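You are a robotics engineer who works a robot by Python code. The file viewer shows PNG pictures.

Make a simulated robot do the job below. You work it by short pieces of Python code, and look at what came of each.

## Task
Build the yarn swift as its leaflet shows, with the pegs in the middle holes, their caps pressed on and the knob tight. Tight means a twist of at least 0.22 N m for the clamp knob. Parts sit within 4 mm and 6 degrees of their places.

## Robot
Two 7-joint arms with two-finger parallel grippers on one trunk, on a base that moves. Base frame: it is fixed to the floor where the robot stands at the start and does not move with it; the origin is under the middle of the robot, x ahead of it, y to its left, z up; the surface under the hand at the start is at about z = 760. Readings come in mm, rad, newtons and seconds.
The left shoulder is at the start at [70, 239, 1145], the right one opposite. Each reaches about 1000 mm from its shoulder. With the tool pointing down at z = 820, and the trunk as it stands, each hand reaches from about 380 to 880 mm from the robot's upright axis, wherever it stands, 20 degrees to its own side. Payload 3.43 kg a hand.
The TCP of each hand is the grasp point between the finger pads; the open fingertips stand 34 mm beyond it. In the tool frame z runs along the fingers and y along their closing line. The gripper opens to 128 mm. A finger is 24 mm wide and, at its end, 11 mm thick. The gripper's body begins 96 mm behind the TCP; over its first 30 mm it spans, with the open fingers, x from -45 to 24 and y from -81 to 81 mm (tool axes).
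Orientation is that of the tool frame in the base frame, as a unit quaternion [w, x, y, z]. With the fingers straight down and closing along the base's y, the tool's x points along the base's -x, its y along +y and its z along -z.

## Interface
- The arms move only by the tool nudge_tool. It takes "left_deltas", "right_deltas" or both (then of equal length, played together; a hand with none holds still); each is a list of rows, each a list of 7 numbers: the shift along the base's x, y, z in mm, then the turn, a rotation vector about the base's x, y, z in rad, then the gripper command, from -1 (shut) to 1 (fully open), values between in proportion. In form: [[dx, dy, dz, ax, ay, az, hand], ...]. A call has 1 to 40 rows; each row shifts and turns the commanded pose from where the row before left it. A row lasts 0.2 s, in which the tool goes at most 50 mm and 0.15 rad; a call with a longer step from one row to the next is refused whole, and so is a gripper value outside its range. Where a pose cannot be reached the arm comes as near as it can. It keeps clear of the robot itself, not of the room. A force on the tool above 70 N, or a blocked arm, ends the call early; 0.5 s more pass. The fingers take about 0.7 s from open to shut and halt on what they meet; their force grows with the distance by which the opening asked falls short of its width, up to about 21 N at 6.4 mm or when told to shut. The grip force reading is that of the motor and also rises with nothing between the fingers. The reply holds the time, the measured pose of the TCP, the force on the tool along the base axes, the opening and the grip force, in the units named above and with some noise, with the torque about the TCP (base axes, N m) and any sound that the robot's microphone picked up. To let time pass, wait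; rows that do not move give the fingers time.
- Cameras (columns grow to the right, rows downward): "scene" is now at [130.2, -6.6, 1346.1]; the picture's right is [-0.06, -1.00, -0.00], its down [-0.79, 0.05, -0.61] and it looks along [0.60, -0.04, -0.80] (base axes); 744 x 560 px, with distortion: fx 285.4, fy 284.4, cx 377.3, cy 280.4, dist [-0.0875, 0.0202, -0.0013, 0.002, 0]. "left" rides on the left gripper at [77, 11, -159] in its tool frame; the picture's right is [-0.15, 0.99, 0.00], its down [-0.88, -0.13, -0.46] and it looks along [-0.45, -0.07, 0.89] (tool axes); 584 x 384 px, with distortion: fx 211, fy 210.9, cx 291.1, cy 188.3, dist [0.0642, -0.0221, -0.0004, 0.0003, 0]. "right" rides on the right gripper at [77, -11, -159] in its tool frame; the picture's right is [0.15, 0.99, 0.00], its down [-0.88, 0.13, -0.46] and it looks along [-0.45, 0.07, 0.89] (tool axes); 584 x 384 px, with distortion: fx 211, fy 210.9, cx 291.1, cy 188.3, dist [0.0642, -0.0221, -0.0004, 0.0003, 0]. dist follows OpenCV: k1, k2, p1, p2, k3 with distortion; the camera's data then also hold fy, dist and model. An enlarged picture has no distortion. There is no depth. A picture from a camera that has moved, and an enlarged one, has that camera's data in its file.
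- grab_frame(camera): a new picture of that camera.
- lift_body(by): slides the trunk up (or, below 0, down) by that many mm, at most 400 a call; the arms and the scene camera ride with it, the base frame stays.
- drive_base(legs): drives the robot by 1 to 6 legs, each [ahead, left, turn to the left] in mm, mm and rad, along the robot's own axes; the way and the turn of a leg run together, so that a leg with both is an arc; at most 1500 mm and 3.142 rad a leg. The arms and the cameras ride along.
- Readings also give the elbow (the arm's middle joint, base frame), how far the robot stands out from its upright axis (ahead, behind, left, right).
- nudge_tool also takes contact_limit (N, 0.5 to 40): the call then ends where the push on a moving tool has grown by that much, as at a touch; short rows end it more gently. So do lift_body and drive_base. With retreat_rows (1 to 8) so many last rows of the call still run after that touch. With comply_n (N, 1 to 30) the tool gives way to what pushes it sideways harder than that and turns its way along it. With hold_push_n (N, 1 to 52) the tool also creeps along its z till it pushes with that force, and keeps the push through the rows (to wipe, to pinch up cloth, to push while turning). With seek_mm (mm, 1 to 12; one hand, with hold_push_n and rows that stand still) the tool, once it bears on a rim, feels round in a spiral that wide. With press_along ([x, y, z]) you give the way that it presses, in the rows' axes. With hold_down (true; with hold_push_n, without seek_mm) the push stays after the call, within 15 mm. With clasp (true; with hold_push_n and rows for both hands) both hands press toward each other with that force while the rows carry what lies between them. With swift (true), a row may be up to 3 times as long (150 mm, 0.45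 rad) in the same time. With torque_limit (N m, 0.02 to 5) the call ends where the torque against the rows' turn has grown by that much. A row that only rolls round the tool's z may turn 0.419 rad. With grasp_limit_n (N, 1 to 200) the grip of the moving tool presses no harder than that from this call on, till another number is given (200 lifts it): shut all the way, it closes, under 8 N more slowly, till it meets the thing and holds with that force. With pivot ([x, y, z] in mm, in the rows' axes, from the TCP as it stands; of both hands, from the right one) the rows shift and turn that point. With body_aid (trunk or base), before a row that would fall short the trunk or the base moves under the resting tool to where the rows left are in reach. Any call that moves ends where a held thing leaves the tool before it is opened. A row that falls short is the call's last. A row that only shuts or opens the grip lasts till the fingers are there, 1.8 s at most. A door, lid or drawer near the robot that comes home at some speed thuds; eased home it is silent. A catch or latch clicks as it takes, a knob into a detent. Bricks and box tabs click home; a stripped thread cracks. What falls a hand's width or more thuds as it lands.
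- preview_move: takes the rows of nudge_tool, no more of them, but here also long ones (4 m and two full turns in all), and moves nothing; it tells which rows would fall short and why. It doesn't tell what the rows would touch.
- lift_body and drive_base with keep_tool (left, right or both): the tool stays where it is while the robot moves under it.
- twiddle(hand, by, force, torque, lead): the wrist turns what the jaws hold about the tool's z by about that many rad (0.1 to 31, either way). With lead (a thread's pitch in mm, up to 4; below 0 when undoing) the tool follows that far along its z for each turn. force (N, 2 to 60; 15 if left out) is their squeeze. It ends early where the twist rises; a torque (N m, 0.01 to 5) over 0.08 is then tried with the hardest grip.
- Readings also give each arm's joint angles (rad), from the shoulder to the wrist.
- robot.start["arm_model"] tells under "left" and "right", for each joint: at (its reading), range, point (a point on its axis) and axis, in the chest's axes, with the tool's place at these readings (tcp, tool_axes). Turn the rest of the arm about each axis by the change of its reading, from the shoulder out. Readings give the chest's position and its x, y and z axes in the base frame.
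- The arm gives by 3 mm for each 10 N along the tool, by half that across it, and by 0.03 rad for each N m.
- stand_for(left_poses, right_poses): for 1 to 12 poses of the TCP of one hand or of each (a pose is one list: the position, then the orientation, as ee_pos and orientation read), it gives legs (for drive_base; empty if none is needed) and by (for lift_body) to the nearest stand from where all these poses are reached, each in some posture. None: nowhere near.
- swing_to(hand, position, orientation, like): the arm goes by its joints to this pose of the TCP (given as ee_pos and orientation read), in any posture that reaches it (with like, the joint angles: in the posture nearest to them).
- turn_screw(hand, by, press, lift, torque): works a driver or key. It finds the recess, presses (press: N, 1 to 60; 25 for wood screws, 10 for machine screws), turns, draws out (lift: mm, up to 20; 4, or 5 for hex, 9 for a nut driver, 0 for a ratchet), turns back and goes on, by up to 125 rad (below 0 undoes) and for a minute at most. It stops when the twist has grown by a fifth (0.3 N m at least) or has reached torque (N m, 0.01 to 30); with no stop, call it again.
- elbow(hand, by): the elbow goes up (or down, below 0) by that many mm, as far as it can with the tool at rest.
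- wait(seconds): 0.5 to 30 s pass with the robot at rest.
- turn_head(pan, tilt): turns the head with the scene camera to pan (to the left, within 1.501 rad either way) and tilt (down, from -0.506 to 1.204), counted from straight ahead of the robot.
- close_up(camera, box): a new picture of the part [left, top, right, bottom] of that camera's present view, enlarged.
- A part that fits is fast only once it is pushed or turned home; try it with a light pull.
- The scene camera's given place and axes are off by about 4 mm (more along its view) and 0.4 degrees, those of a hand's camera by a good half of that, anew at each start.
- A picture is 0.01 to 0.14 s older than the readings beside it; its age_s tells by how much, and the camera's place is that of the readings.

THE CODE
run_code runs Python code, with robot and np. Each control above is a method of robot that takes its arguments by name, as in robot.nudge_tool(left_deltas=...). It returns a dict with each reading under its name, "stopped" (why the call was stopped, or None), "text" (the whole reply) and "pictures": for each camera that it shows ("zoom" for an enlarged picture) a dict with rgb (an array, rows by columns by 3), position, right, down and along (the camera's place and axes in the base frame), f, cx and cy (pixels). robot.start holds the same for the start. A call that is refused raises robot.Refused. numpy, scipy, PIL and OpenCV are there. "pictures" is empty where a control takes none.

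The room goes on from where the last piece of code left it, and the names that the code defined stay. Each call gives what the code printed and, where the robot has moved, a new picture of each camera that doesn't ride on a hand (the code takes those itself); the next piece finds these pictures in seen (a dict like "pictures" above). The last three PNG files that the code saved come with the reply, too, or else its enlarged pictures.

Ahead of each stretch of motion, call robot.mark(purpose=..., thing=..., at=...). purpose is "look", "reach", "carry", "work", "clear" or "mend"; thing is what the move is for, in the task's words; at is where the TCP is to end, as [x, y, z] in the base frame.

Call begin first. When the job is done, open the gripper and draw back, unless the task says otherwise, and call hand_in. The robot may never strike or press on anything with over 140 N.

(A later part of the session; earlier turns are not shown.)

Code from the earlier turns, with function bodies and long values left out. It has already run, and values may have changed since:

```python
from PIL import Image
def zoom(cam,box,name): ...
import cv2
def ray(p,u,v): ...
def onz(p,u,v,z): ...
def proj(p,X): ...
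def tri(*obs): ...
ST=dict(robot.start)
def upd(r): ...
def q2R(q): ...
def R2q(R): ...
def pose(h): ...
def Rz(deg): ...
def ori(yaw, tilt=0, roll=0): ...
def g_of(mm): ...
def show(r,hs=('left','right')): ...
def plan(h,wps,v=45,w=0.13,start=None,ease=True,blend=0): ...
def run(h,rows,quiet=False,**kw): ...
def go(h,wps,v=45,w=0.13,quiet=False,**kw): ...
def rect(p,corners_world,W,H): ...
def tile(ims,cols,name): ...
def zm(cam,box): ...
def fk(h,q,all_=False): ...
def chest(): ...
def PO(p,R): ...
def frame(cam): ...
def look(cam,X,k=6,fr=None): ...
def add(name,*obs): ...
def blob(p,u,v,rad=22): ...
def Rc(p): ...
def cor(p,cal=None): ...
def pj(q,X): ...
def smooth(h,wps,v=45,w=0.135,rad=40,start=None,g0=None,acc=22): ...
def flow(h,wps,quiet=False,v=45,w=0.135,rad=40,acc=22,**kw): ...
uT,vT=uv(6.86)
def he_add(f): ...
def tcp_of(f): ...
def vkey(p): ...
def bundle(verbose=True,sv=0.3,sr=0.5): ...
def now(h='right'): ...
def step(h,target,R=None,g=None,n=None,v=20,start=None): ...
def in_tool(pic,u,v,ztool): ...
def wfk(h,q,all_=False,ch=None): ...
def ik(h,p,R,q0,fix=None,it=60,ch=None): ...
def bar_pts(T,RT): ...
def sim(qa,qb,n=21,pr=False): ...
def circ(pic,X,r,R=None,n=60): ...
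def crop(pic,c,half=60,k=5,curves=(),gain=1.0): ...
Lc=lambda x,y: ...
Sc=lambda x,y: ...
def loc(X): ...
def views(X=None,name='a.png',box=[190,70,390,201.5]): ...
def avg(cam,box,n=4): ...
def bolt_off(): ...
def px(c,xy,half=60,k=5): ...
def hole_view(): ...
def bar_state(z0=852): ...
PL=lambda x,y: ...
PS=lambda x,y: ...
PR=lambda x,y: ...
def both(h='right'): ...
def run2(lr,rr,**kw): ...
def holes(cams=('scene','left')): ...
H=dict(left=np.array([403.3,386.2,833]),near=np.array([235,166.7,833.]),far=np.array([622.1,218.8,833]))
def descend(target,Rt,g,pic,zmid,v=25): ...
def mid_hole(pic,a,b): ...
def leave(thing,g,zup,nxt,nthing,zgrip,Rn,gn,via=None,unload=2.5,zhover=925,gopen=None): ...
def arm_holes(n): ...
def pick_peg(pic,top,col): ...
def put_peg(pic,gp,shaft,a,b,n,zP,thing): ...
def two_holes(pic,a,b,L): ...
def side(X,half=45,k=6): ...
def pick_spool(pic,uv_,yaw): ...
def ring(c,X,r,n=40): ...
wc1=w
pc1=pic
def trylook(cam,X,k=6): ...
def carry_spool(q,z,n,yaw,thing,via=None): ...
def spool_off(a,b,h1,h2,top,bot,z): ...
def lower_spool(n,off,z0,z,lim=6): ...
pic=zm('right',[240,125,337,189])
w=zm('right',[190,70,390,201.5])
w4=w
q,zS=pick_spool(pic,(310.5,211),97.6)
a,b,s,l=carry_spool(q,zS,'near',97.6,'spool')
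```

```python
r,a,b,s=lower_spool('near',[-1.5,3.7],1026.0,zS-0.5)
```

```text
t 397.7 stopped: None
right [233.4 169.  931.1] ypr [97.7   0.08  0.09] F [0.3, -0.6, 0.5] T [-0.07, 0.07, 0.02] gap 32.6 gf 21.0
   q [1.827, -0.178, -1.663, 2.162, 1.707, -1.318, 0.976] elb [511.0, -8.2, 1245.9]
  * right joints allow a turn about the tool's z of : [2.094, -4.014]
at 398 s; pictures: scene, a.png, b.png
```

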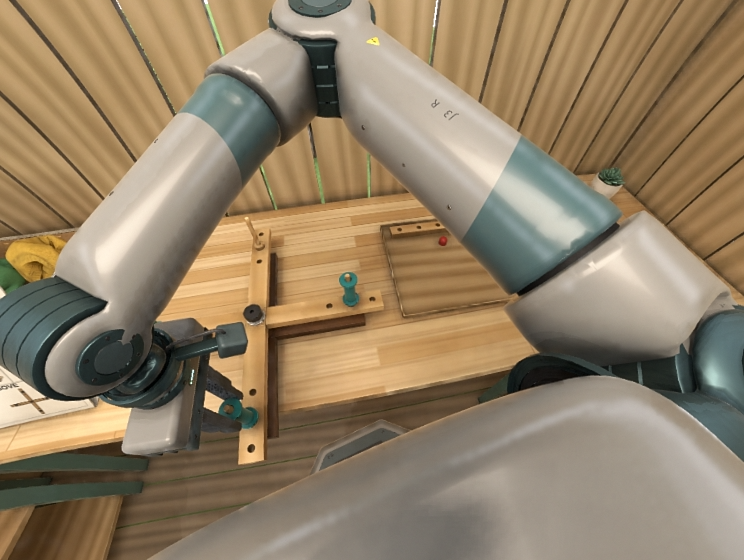

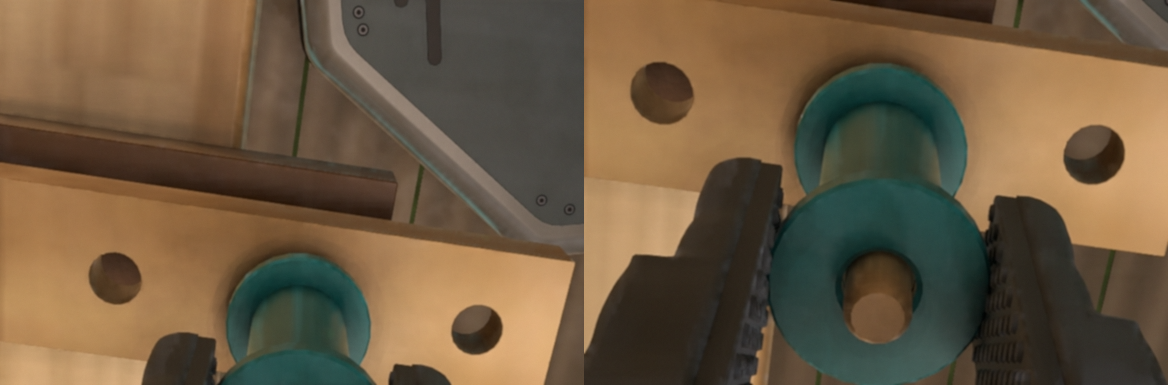

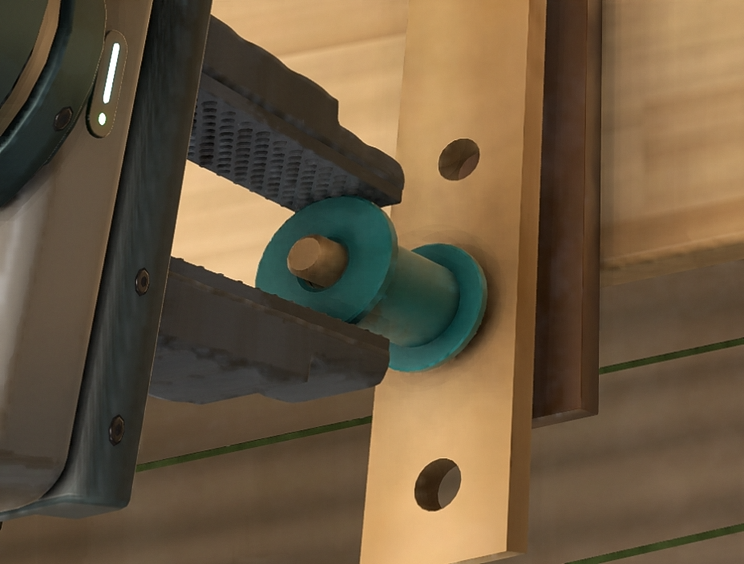

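```python
r=leave('spool',g_of(46),978,[769.9,-571.2],'spool',850,ori(97.6),g_of(44),unload=0,zhover=890)
pic=zm('right',[240,125,337,189]);he_add(pic);w=zm('right',[190,70,390,201.5]);s=look('scene',H['near']+[0,0,50])
print(tcp_of(pic)[0], pj(cor(pic),[770.9,-571.7,831.6]))
tile([pic['rgb'],w['rgb']],2,'a.png');Image.fromarray(s['rgb']).save('b.png')
```

```text
PREVIEW: right hand would fall short: row 9, 10 (row 9: joint 4 at its end (1 is at the shoulder); short by 47.0 mm and 0.0 rad; another posture of the arm reaches the last pose; with body_aid the robot looks for a place from which the rows are in reach)
Traceback (most recent call last):
  File "code128", line 1, in <module>
    r=leave('spool',g_of(46),978,[769.9,-571.2],'spool',850,ori(97.6),g_of(44),unload=0,zhover=890)
  File "code101", line 8, in leave
    return flow('right',wps,rad=22,v=48,acc=18)
  File "code18", line 27, in flow
    if 'every row is in reach' not in pv: print('PREVIEW:',pv);raise RuntimeError('out of reach')
                                                               ^^^^^^^^^^^^^^^^^^^^^^^^^^^^^^^^^^
RuntimeError: out of reach
at 399 s; pictures: scene
```

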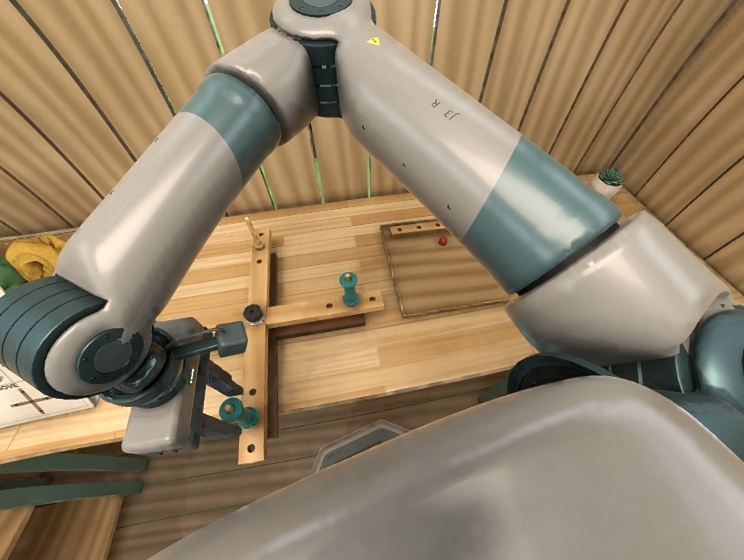

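```python
p,R=pose('right');Rn=ori(97.6)
robot.mark(purpose='reach',thing='spool',at=[770,-571.2,850])
r=flow('right',[([p[0],p[1],1000],R,g_of(46)),([470,-60,1000],Rn,g_of(44)),([750,-541,940],Rn,g_of(44)),([769.9,-571.2,890],Rn,g_of(44))],rad=22,v=48,acc=18)
pic=zm('right',[240,125,337,189]);he_add(pic);w=zm('right',[190,70,390,201.5]);s=look('scene',H['near']+[0,0,50])
print(tcp_of(pic)[0], pj(cor(pic),[770.9,-571.7,831.6]))
tile([pic['rgb'],w['rgb']],2,'a.png');Image.fromarray(s['rgb']).save('b.png')
```

```text
t 404.7 stopped: None
right [ 770.1 -570.3  891. ] ypr [97.54  0.02 -0.32] F [0.8, 0.1, 0.3] T [0.02, 0.0, 0.02] gap 44.0 gf 0.1
   q [1.567, 1.379, -1.623, 1.189, 1.593, -1.511, -1.522] elb [428.5, -600.6, 1141.1]
  * right joints allow a turn about the tool's z of : [4.538, -1.396]
[ 770.39 -570.11  890.68] [300.41 192.34]
at 405 s; pictures: scene, a.png, b.png
```

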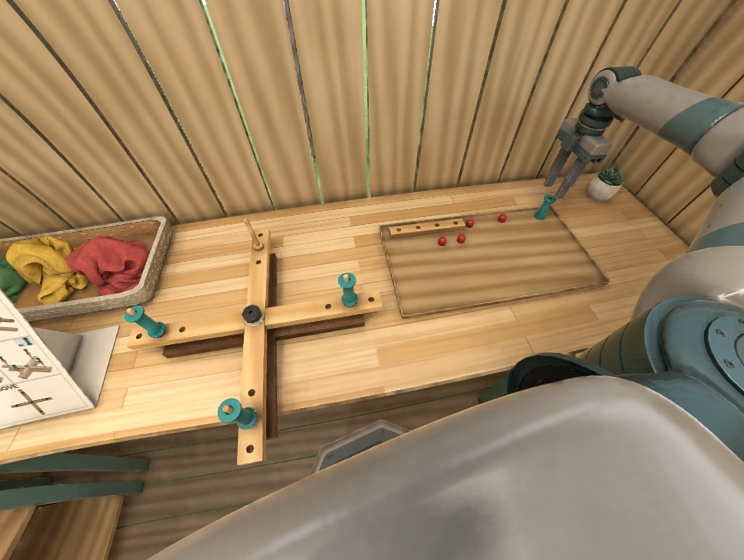

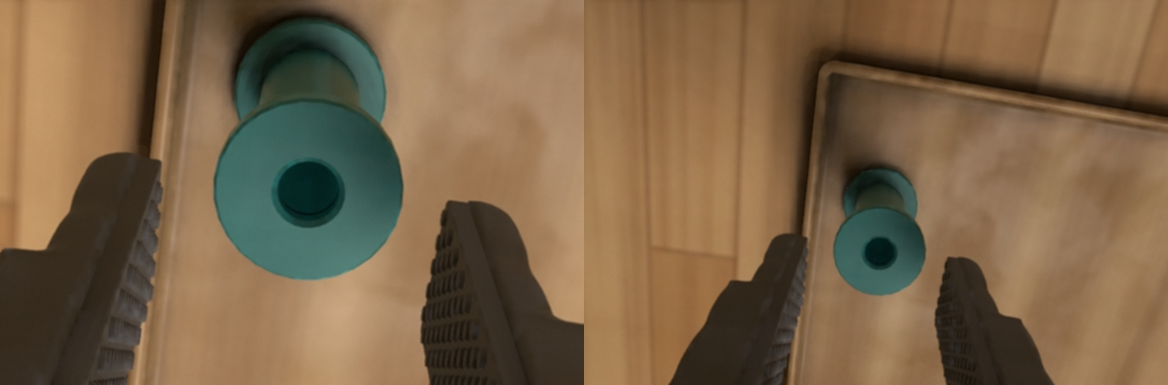

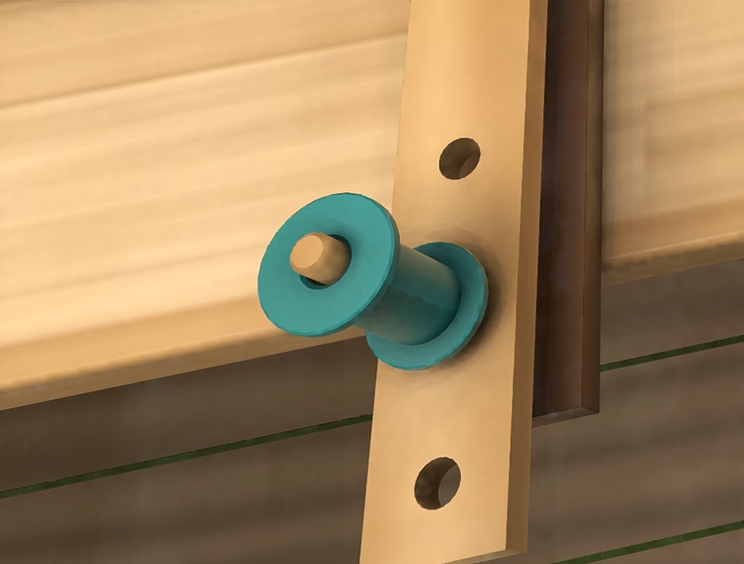

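```python
sc2=look('scene',[715,-340,780],k=6)
PT={n:look('scene',H[n]+[0,0,60],k=6) for n in H}
q,zS=pick_spool(pic,(308,192),97.6)
a,b,s,l=carry_spool(q,zS,'far',97.6,'spool')
print(tcp_of(a)[0])
```

```text
spool [ 769.62 -572.13  831.6 ]
t 406.8 stopped: None
right [ 770.2 -572.9  850.1] ypr [97.38 -0.34  0.3 ] F [-0.2, 0.4, -1.0] T [0.02, 0.01, -0.01] gap 33.0 gf 20.7
   q [1.571, 1.363, -1.744, 1.162, 1.644, -1.415, -1.538] elb [434.0, -596.8, 1138.9]
  * left_mean force : [-0.05, -0.24, 0.42]
  * right_mean force : [0.17, -0.02, -0.23]
  * right joints allow a turn about the tool's z of : [4.538, -1.396]
[ 770.38 -572.43  850.22] 850.1615708535357
t 412.7 stopped: None
right [ 620.1  220.3 1024.9] ypr [97.86  0.43 -0.38] F [0.8, 0.2, -0.5] T [-0.01, -0.01, 0.02] gap 33.0 gf 20.8
   q [1.775, 0.11, -1.581, 1.265, 1.752, -1.646, -0.178] elb [570.5, -114.4, 1232.1]
  * right joints allow a turn about the tool's z of : [3.491, -2.793]
[ 621.14  218.76 1025.85]
at 413 s; pictures: scene, a.png, b.png
```

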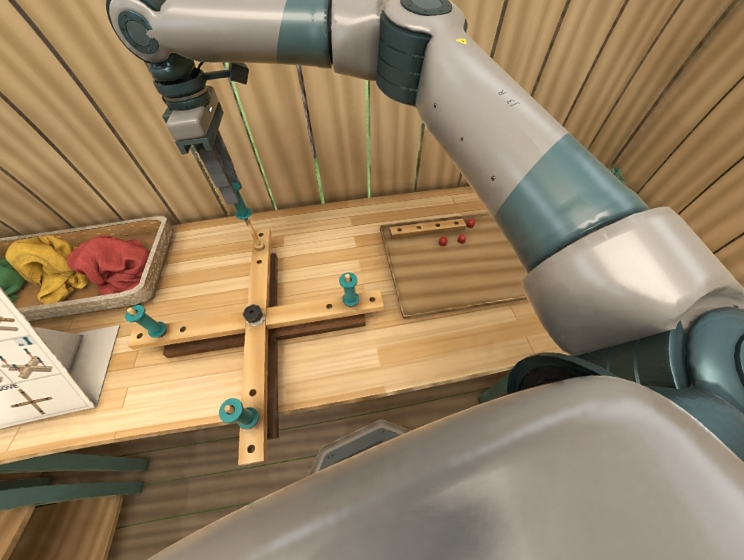

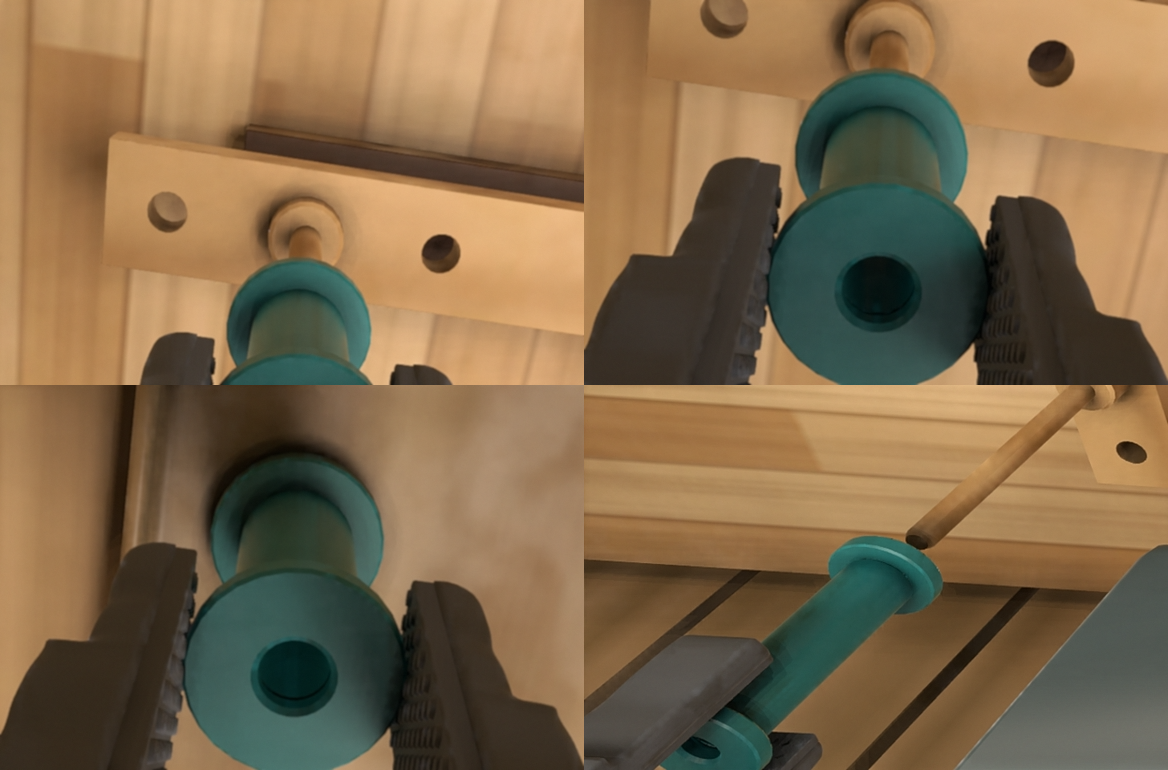

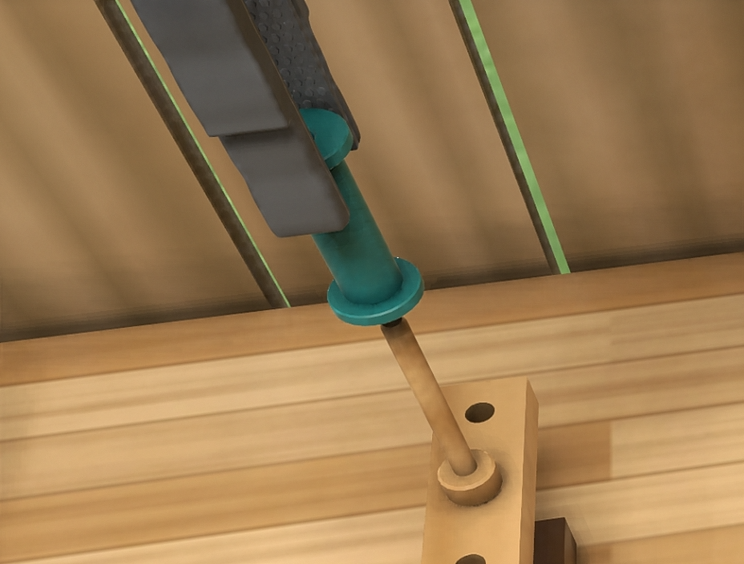

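```python
off=spool_off(a,b,(167.5,211.5),(441,253),(294.5,292),(298,153),zS)
print(tri((cor(s),392,323),(cor(l),917-584,541-385)))
print(onz(cor(s),392,323,927.5),onz(cor(l),917-584,541-385,927.5))
print(tri((cor(s),376,287),(cor(l),886-584,574-385)))
```

```text
mid (array([621.58, 216.85, 832.06]), array([621.62, 216.66, 833.  ]))
[ 621.14  218.76 1025.85] [ 621.14  218.76 1025.85]
[-0.28 -0.29 18.56] [ 0.91 -0.51 85.16]
spool bottom [622.19 217.17 940.71] top [ 621.47  218.92 1007.29]
offset [  -0.62   -0.32 -108.65] [  -0.57   -0.51 -107.71]
(array([621.47, 218.76, 925.75]), [0.28, 0.28])
[619.91 217.83 927.5 ] [618.71 220.76 927.5 ]
(array([623.41, 219.31, 940.42]), [1.37, 1.37])
at 413 s; pictures: none, as the robot has not moved
```

```python
r,a,b,s=lower_spool('far',[-1.0,-0.4],1025.4,zS-0.3)
```

```text
t 417.6 stopped: None
right [620.4 218.4 931.4] ypr [97.86  0.51 -0.29] F [-0.8, 0.1, 0.9] T [-0.02, -0.02, -0.03] gap 33.0 gf 20.7
   q [1.662, 0.126, -1.648, 1.325, 1.665, -1.534, -0.145] elb [580.2, -120.1, 1181.0]
  * right joints allow a turn about the tool's z of : [3.142, -2.793]
at 418 s; pictures: scene, a.png, b.png
```

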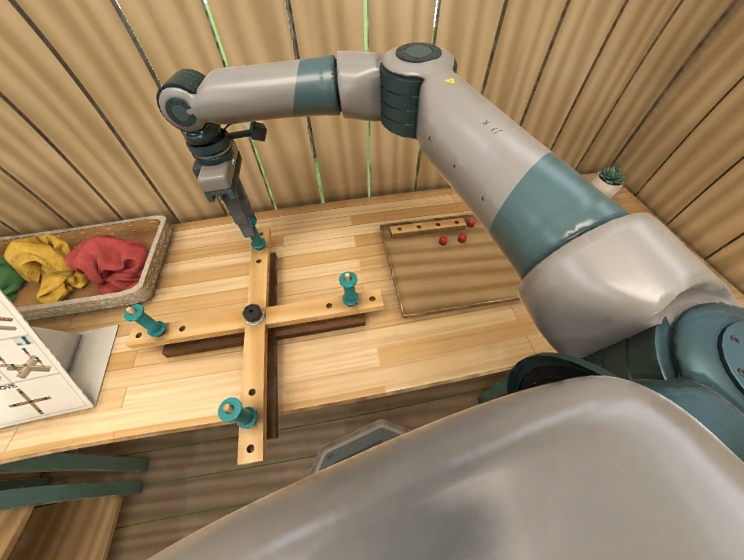

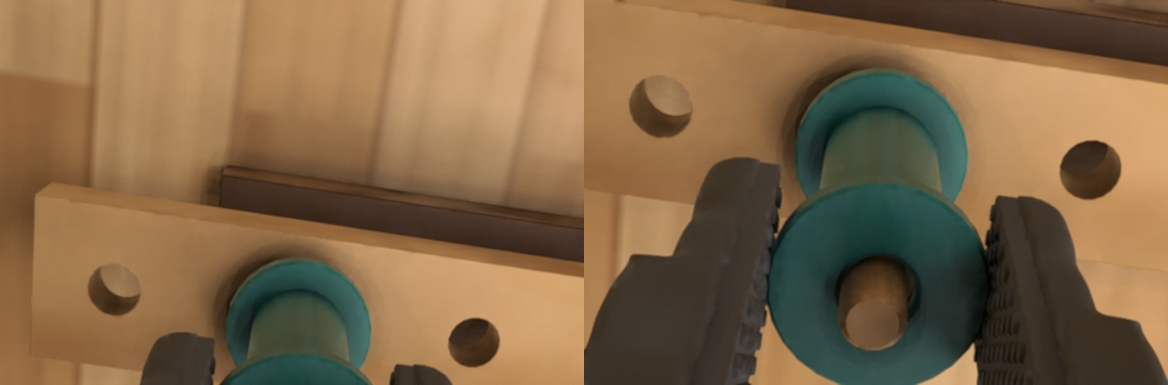

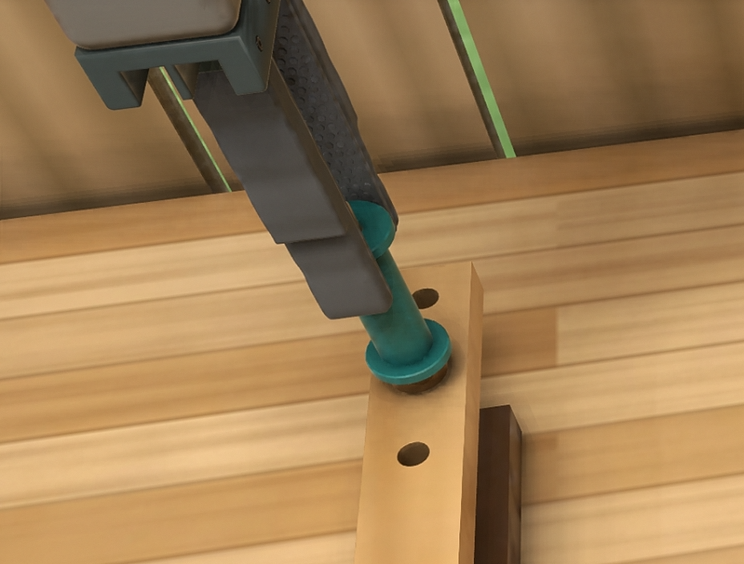

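```python
Image.fromarray(cv2.resize(sc2['rgb'],None,fx=2,fy=2,interpolation=cv2.INTER_CUBIC)).save('a.png')
Image.fromarray(cv2.resize(wc1['rgb'],None,fx=2,fy=2,interpolation=cv2.INTER_CUBIC)).save('b.png')
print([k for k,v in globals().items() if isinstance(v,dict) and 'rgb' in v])
import glob;print(glob.glob('*.png'))
```

```text
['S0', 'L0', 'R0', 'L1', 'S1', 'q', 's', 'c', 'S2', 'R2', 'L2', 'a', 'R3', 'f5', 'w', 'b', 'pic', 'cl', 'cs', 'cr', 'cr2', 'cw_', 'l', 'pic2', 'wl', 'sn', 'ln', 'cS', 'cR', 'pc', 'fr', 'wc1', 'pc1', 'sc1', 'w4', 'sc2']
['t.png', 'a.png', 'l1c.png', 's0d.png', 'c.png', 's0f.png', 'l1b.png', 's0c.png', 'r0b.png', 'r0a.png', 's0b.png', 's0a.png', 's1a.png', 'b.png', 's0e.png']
at 418 s; pictures: a.png, b.png
```

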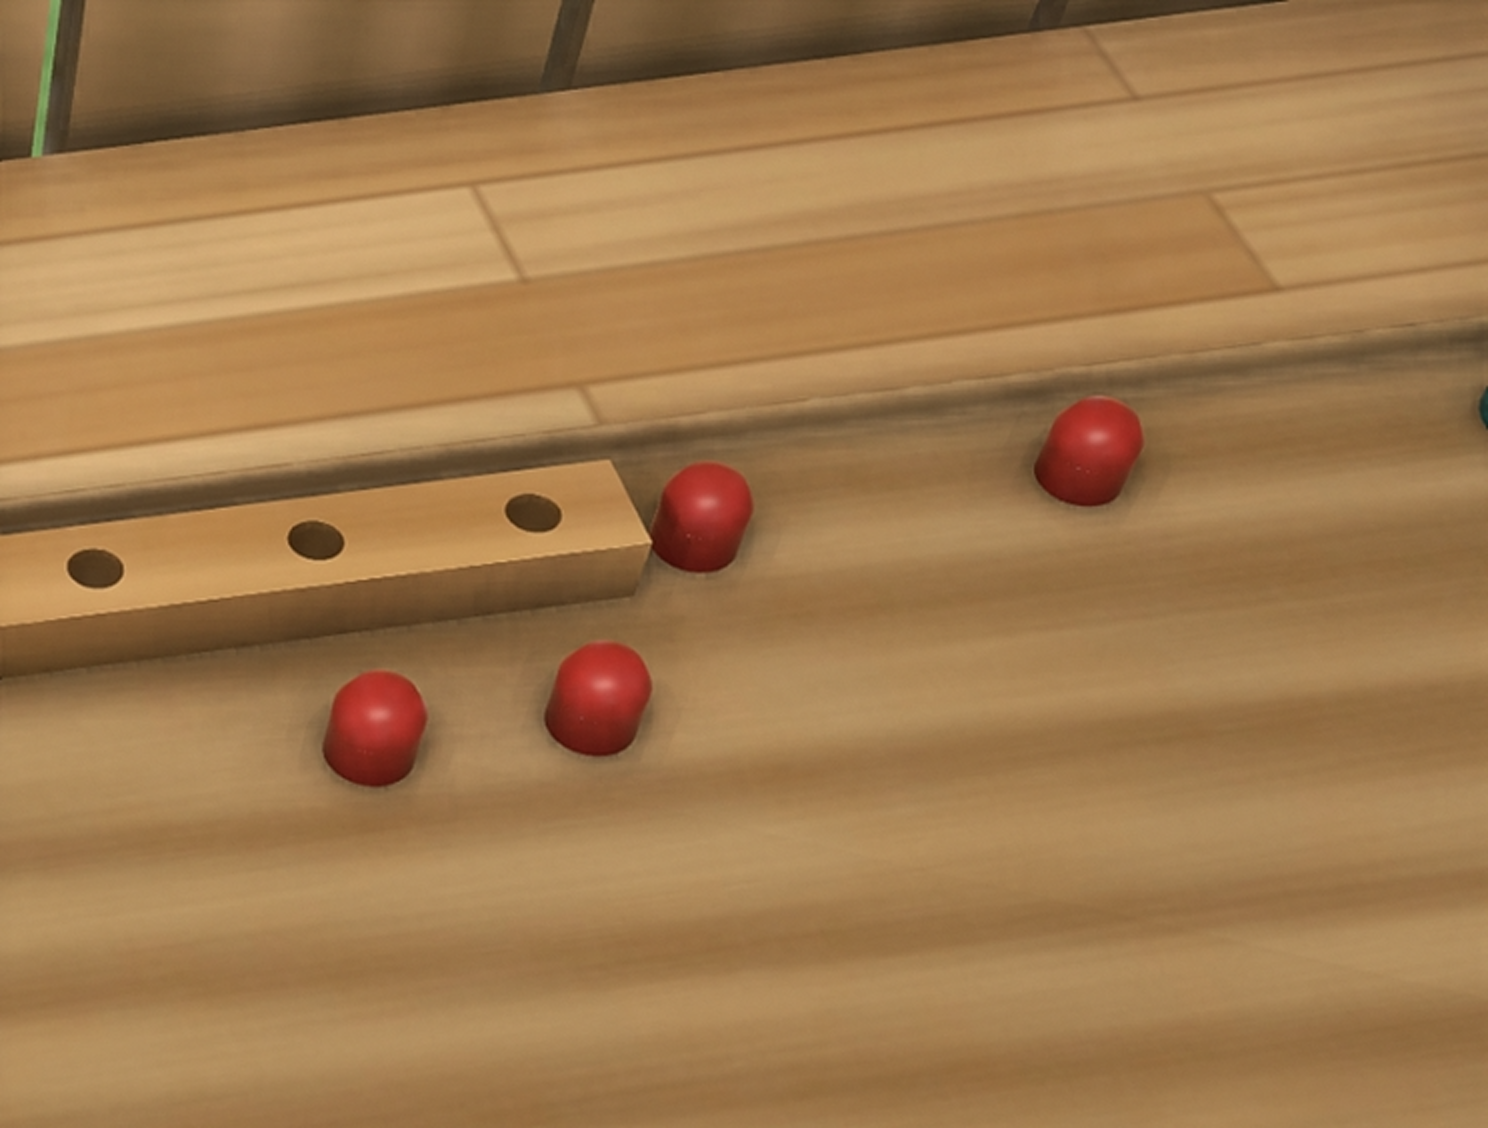

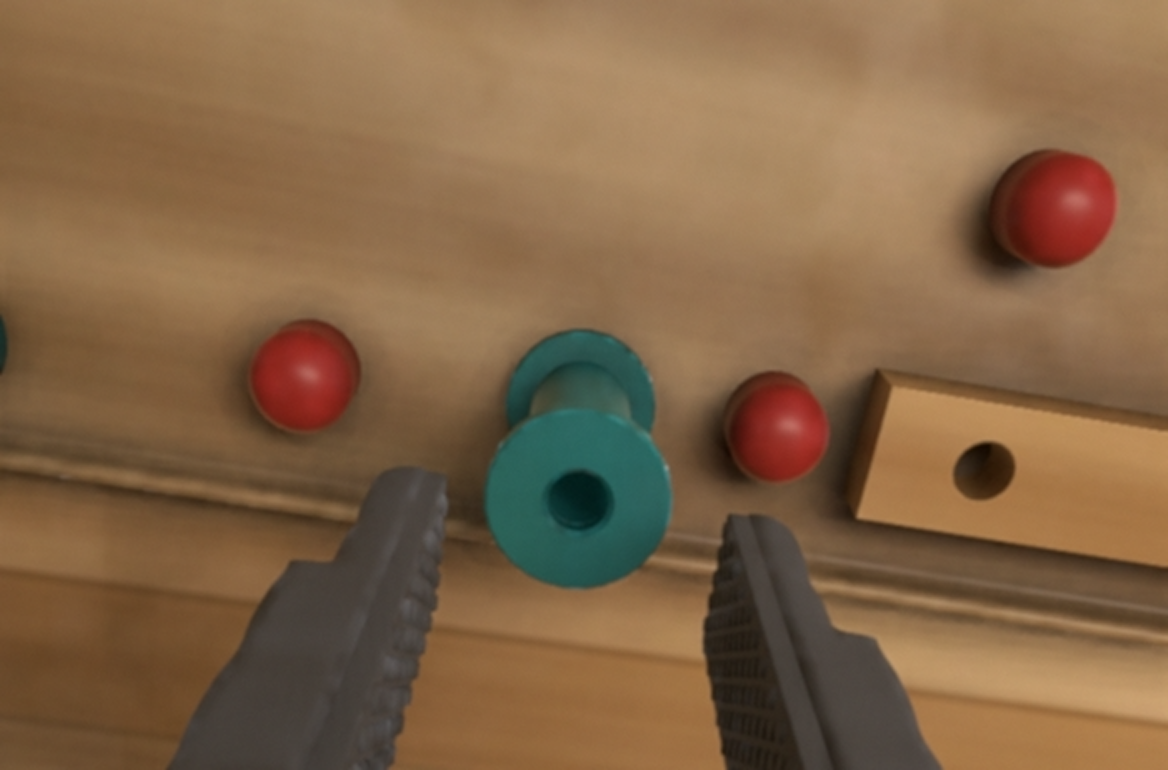

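```python
from scipy.optimize import least_squares
def redmask(im):
    f=cv2.GaussianBlur(im.astype(np.float32),(0,0),0.7);return ((f[...,0]>1.0)&(f[...,1]/(f[...,0]+1)<0.47)&(f[...,0]>30)).astype(np.uint8)
def redcont(pic,uv):
    m=redmask(pic['rgb']);cs_,_=cv2.findContours(m,cv2.RETR_EXTERNAL,cv2.CHAIN_APPROX_NONE)
    cs_=[c for c in cs_ if cv2.contourArea(c)>150]
    c=min(cs_,key=lambda c:np.linalg.norm(c[:,0].mean(0)-uv));return c[:,0].astype(float)
ANG=np.linspace(0,2*np.pi,36,endpoint=False);DIRS=np.c_[np.cos(ANG),np.sin(ANG)]
def cap_pts(X,r,h1,h2,Rc=None):
    t=np.linspace(0,2*np.pi,48,endpoint=False);P=[np.c_[r*np.cos(t),r*np.sin(t),0*t]]
    for ph in np.linspace(0,np.pi/2,12): P.append(np.c_[r*np.cos(ph)*np.cos(t),r*np.cos(ph)*np.sin(t),0*t+h1+(h2-h1)*np.sin(ph)])
    P=np.vstack(P)
    if Rc is not None: P=Rc.apply(P)
    return P+X
def pjn(c,P):
    d=P-np.asarray(c['position']);z=d@np.asarray(c['along']);return np.c_[c['cx']+c['f']*(d@np.asarray(c['right']))/z,c['cy']+c['f']*(d@np.asarray(c['down']))/z]
print(pjn(cor(sc2),np.array([[700,-300,780.]])),pj(cor(sc2),[700,-300,780.]))
def sup(U): return (U@DIRS.T).max(0)
obs=[(sc2,0,(187,364)),(sc2,1,(299,349)),(sc2,2,(351,258)),(sc2,3,(544,225)),(wc1,1,(527,104)),(wc1,2,(388,213)),(wc1,3,(152,187)),(pc1,2,(497,112))]
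O=[(cor(p_),i,sup(redcont(p_,np.array(uv)))+0.5,p_ is sc2) for p_,i,uv in obs]
def res(x):
    out=[]
    for c,i,sp,isS in O:
        X=np.array([x[3+2*i],x[4+2*i],763.3])+(np.array([x[11],x[12],0]) if isS else 0)
        out.append(sup(pjn(c,cap_pts(X,*x[:3])))-sp)
    return np.concatenate(out)
f=least_squares(res,[11,16,23,673,-246,680,-300,738,-339,755,-445,0,0],loss='soft_l1');print(np.round(f.x,2),np.std(f.fun))
CAP=[np.array([f.x[3+2*i],f.x[4+2*i],763.3]) for i in range(4)];CS=f.x[:3].copy()
```

```text
[[288.86 305.69]] [288.86 305.69]
[  10.46   12.65   22.54  672.47 -248.6   678.79 -303.15  737.93 -342.38  755.55 -445.45    0.81    0.9 ] 1.6956774284326042
at 418 s; pictures: none, as the robot has not moved
```

View /tmp/s0c.png

```text
The path /tmp/s0c.png does not exist. Please provide a valid path.
```

```python
import os;print(os.getcwd())
ims=[np.array(Image.open(n).convert('RGB')) for n in ['s0a.png','s0b.png','s0c.png','s0d.png','s0e.png','s0f.png','l1b.png','l1c.png','s1a.png']]
tile([cv2.resize(i,(496,376)) for i in ims],3,'a.png')
tile([crop(PT[n],pj(cor(PT[n]),[*H[n][:2],918]),half=90,k=3) for n in ['left','right','near']],3,'b.png')
```

```text
/workdir/runs/start0
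at 418 s; pictures: a.png, b.png
```

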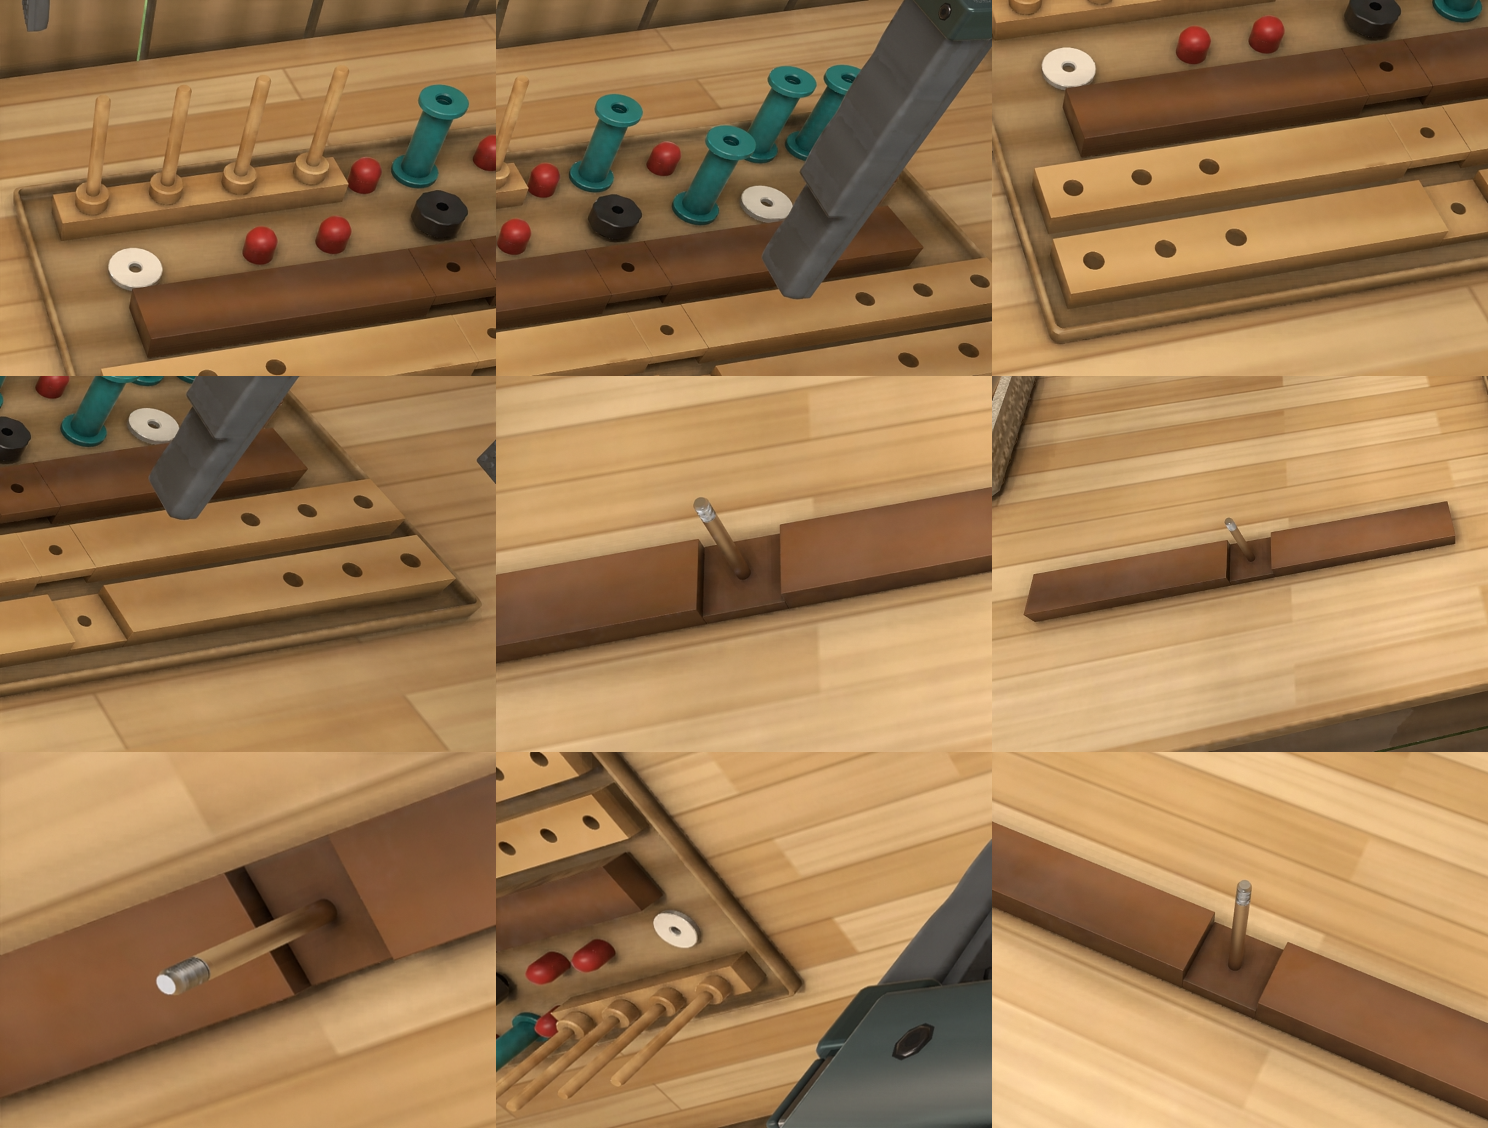

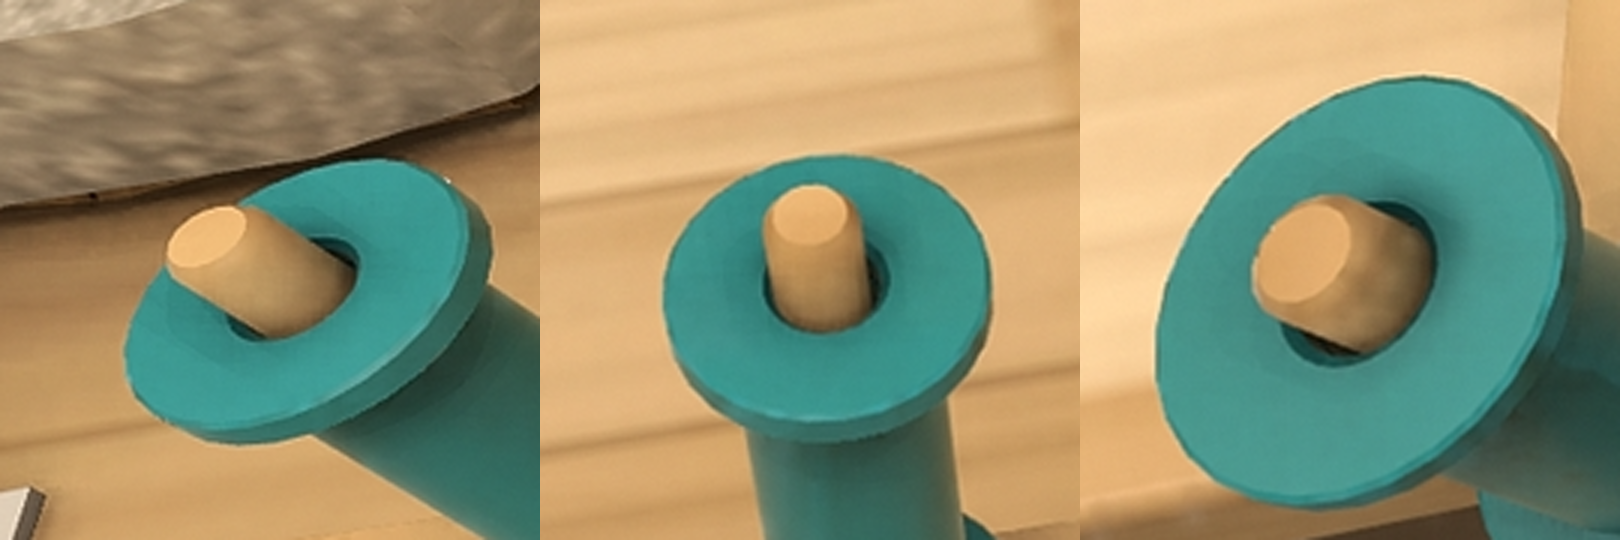

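```python
c1=cor(wc1);c2=cor(sc2)
A=tri((c1,891/2,388/2),(c2,650/2,543/2));B=tri((c1,857/2,519/2),(c2,611/2,461/2));print(A,B)
print('uT,vT',uT,vT)
for nm,P in (('holderA',A[0]),('holderB',B[0]),('holder foot',onz(c1,878/2,370/2,763.3)),('holder foot2',onz(c1,850/2,495/2,763.3))):
    print(nm,[np.round([(P-CAP[i])[:2]@uT[:2],(P-CAP[i])[:2]@vT[:2]],1).tolist() for i in (0,1,2)])
for uv in ((700,535),(700,552),(700,565),(250,478),(250,495)):
    for z in (763.3,770):
        P=onz(c1,uv[0]/2,uv[1]/2,z);print(uv,z,[np.round([(P-CAP[i])[:2]@uT[:2],(P-CAP[i])[:2]@vT[:2]],1).tolist() for i in (2,3)])
Image.fromarray(crop(wc1,(380,240),half=70,k=6,gain=1.3)).save('a.png')
```

```text
(array([ 721.51, -323.2 ,  779.65]), [0.73, 0.73]) (array([ 750.38, -319.83,  780.21]), [0.26, 0.26])
uT,vT [-0.12  0.99  0.  ] [0.99 0.12 0.  ]
holderA [[-79.9, 39.8], [-25.0, 40.0], [21.0, -14.0]]
holderB [[-80.0, 68.8], [-25.1, 69.1], [20.9, 15.1]]
holder foot [[-79.9, 39.1], [-25.0, 39.3], [21.0, -14.7]]
holder foot2 [[-78.7, 68.4], [-23.7, 68.7], [22.3, 14.7]]
(700, 535) 763.3 [[-10.5, 30.1], [93.9, 24.9]]
(700, 535) 770 [[-11.5, 27.7], [92.9, 22.5]]
(700, 552) 763.3 [[-9.7, 34.3], [94.8, 29.1]]
(700, 552) 770 [[-10.7, 31.9], [93.7, 26.7]]
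(700, 565) 763.3 [[-9.0, 37.6], [95.4, 32.4]]
(700, 565) 770 [[-10.0, 35.1], [94.4, 29.9]]
(250, 478) 763.3 [[-117.1, 33.2], [-12.7, 28.0]]
(250, 478) 770 [[-115.6, 30.7], [-11.1, 25.6]]
(250, 495) 763.3 [[-116.9, 37.3], [-12.5, 32.1]]
(250, 495) 770 [[-115.4, 34.8], [-11.0, 29.6]]
at 418 s; pictures: a.png
```

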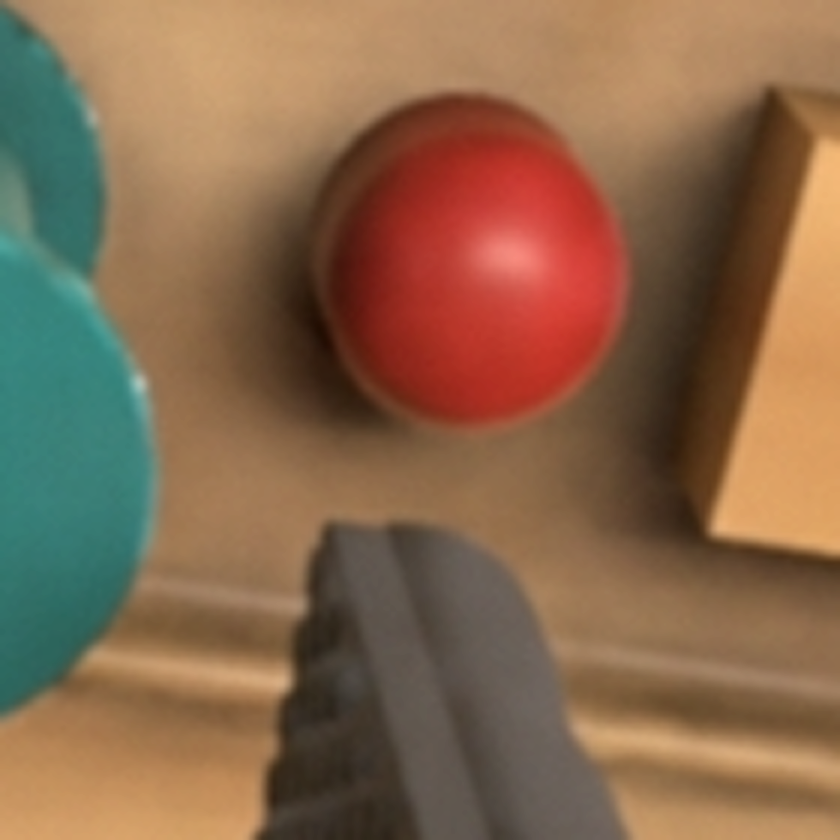

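```python
r=leave('spool',g_of(46),975,CAP[3][:2],'cap',801.5,ori(7.6),g_of(33),unload=0,zhover=838)
CB=[250,135,337,192]
pic=zm('right',[240,125,337,189]);he_add(pic)
PT['far']=look('scene',H['far']+[0,0,60]);PL={n:trylook('left',H[n]+[0,0,70]) for n in ('far','left')}
print(tcp_of(pic)[0], pj(cor(pic),CAP[3]+[0,0,12]))
tile([pic['rgb'],PL['far']['rgb']],2,'a.png');Image.fromarray(PT['far']['rgb']).save('b.png')
```

```text
t 423.4 stopped: None
right [ 756.2 -444.4  837.5] ypr [ 7.57 -0.34 -0.14] F [0.3, -0.1, 0.4] T [0.0, 0.0, 0.03] gap 34.0 gf 0.1
   q [1.566, 1.318, -1.761, 1.477, 1.585, -1.368, 0.396] elb [448.7, -581.5, 1139.0]
  * right joints allow a turn about the tool's z of : [2.618, -3.316]
[ 755.09 -444.38  837.05] [293.26 196.13]
at 423 s; pictures: scene, a.png, b.png
```

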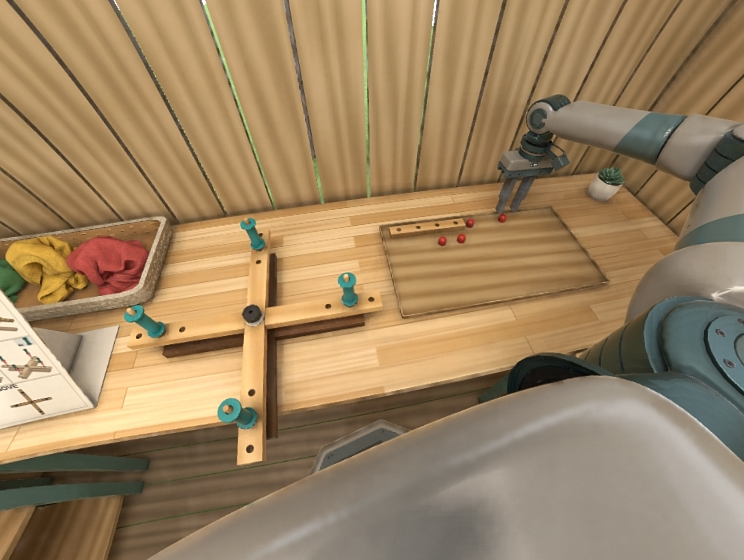

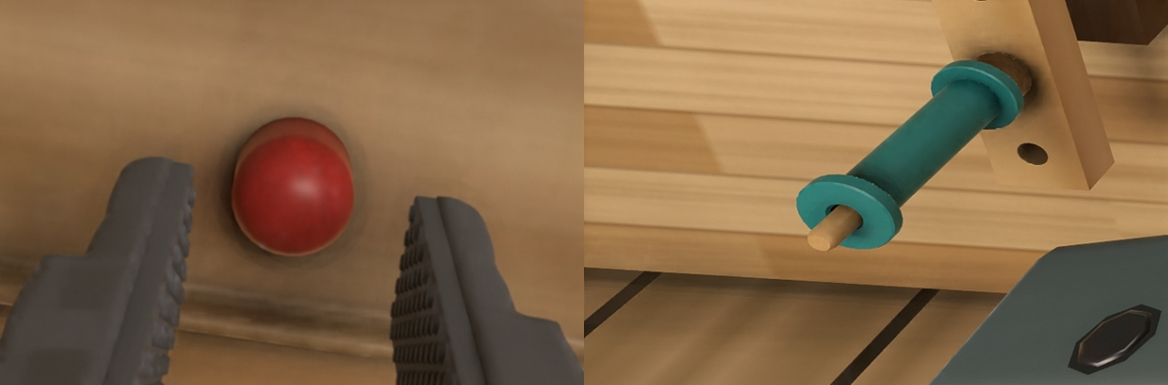

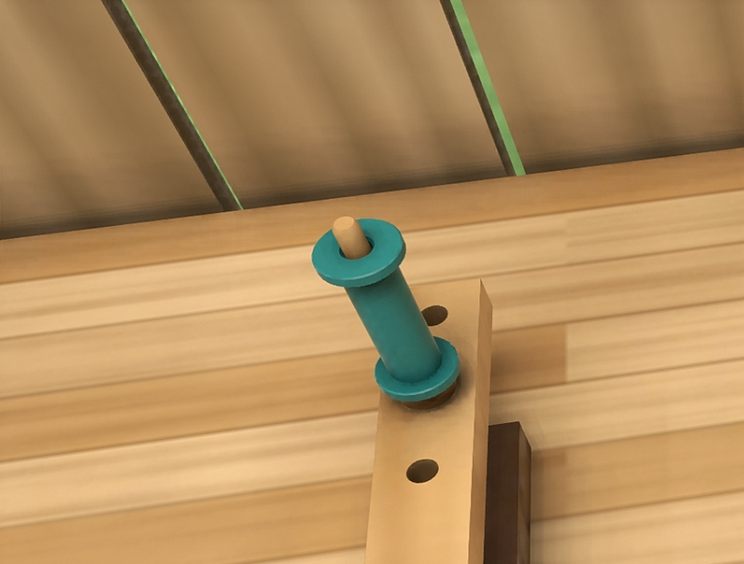

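```python
def cap_fit(pic,bb,X0,z=763.3,Rc=None):
    c=cor(pic)
    def res(x):
        U=pjn(c,cap_pts(np.array([x[0],x[1],z]),x[2],CS[1],CS[2],Rc));return np.r_[U.min(0),U.max(0)]-bb
    f=least_squares(res,[X0[0],X0[1],10.7]);print('cap',np.round(f.x,2),np.round(f.fun,1));return np.array([f.x[0],f.x[1],z])
def pick_cap(pic,X,yaw,g=33):
    G=X.copy();G[2]=801.6
    rows=descend(G,ori(yaw),g_of(g),pic,822,v=12)
    r=run('right',rows+[[0,0,0,0,0,0,g_of(g)]],contact_limit=5)
    assert r['stopped'] is None
    r=run('right',[[0,0,0,0,0,0,-1]])
    q=zm('right',[240,125,337,189]);he_add(q);p=tcp_of(q)[0];z=(p[2]+pose('right')[0][2])/2;print(p,z);return q,z
X=cap_fit(pic,[231,117,354,256],CAP[3])
q,zC=pick_cap(pic,X,7.6)
s=look('scene',CAP[3]+[0,0,15])
tile([q['rgb'],crop(s,pj(cor(s),CAP[3]+[0,0,15]),half=64,k=3,gain=1.3)],2,'a.png')
```

```text
cap [ 755.34 -445.64   11.  ] [ 0.4 -0.4 -0.4  0.4]
t 425.3 stopped: None
right [ 754.2 -445.3  800.8] ypr [7.57 0.23 0.02] F [-0.1, -0.5, 0.2] T [-0.03, 0.01, -0.02] gap 34.0 gf 0.1
   q [1.496, 1.297, -1.77, 1.443, 1.588, -1.302, 0.386] elb [456.2, -576.6, 1131.1]
  * right joints allow a turn about the tool's z of : [2.618, -3.316]
t 425.9 stopped: None
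right [ 754.1 -445.1  800.6] ypr [ 7.45  0.46 -0.08] F [-0.2, -0.2, 0.3] T [0.02, -0.03, -0.01] gap 20.9 gf 21.1
   q [1.496, 1.297, -1.77, 1.443, 1.588, -1.302, 0.386] elb [453.8, -577.1, 1130.5]
  * left_mean force : [0.15, 0.2, 0.01]
  * right_mean force : [0.25, 0.02, -0.1]
  * right joints allow a turn about the tool's z of : [2.618, -3.316]
[ 755.76 -444.71  802.75] 801.6727542095816
at 426 s; pictures: scene, a.png
```

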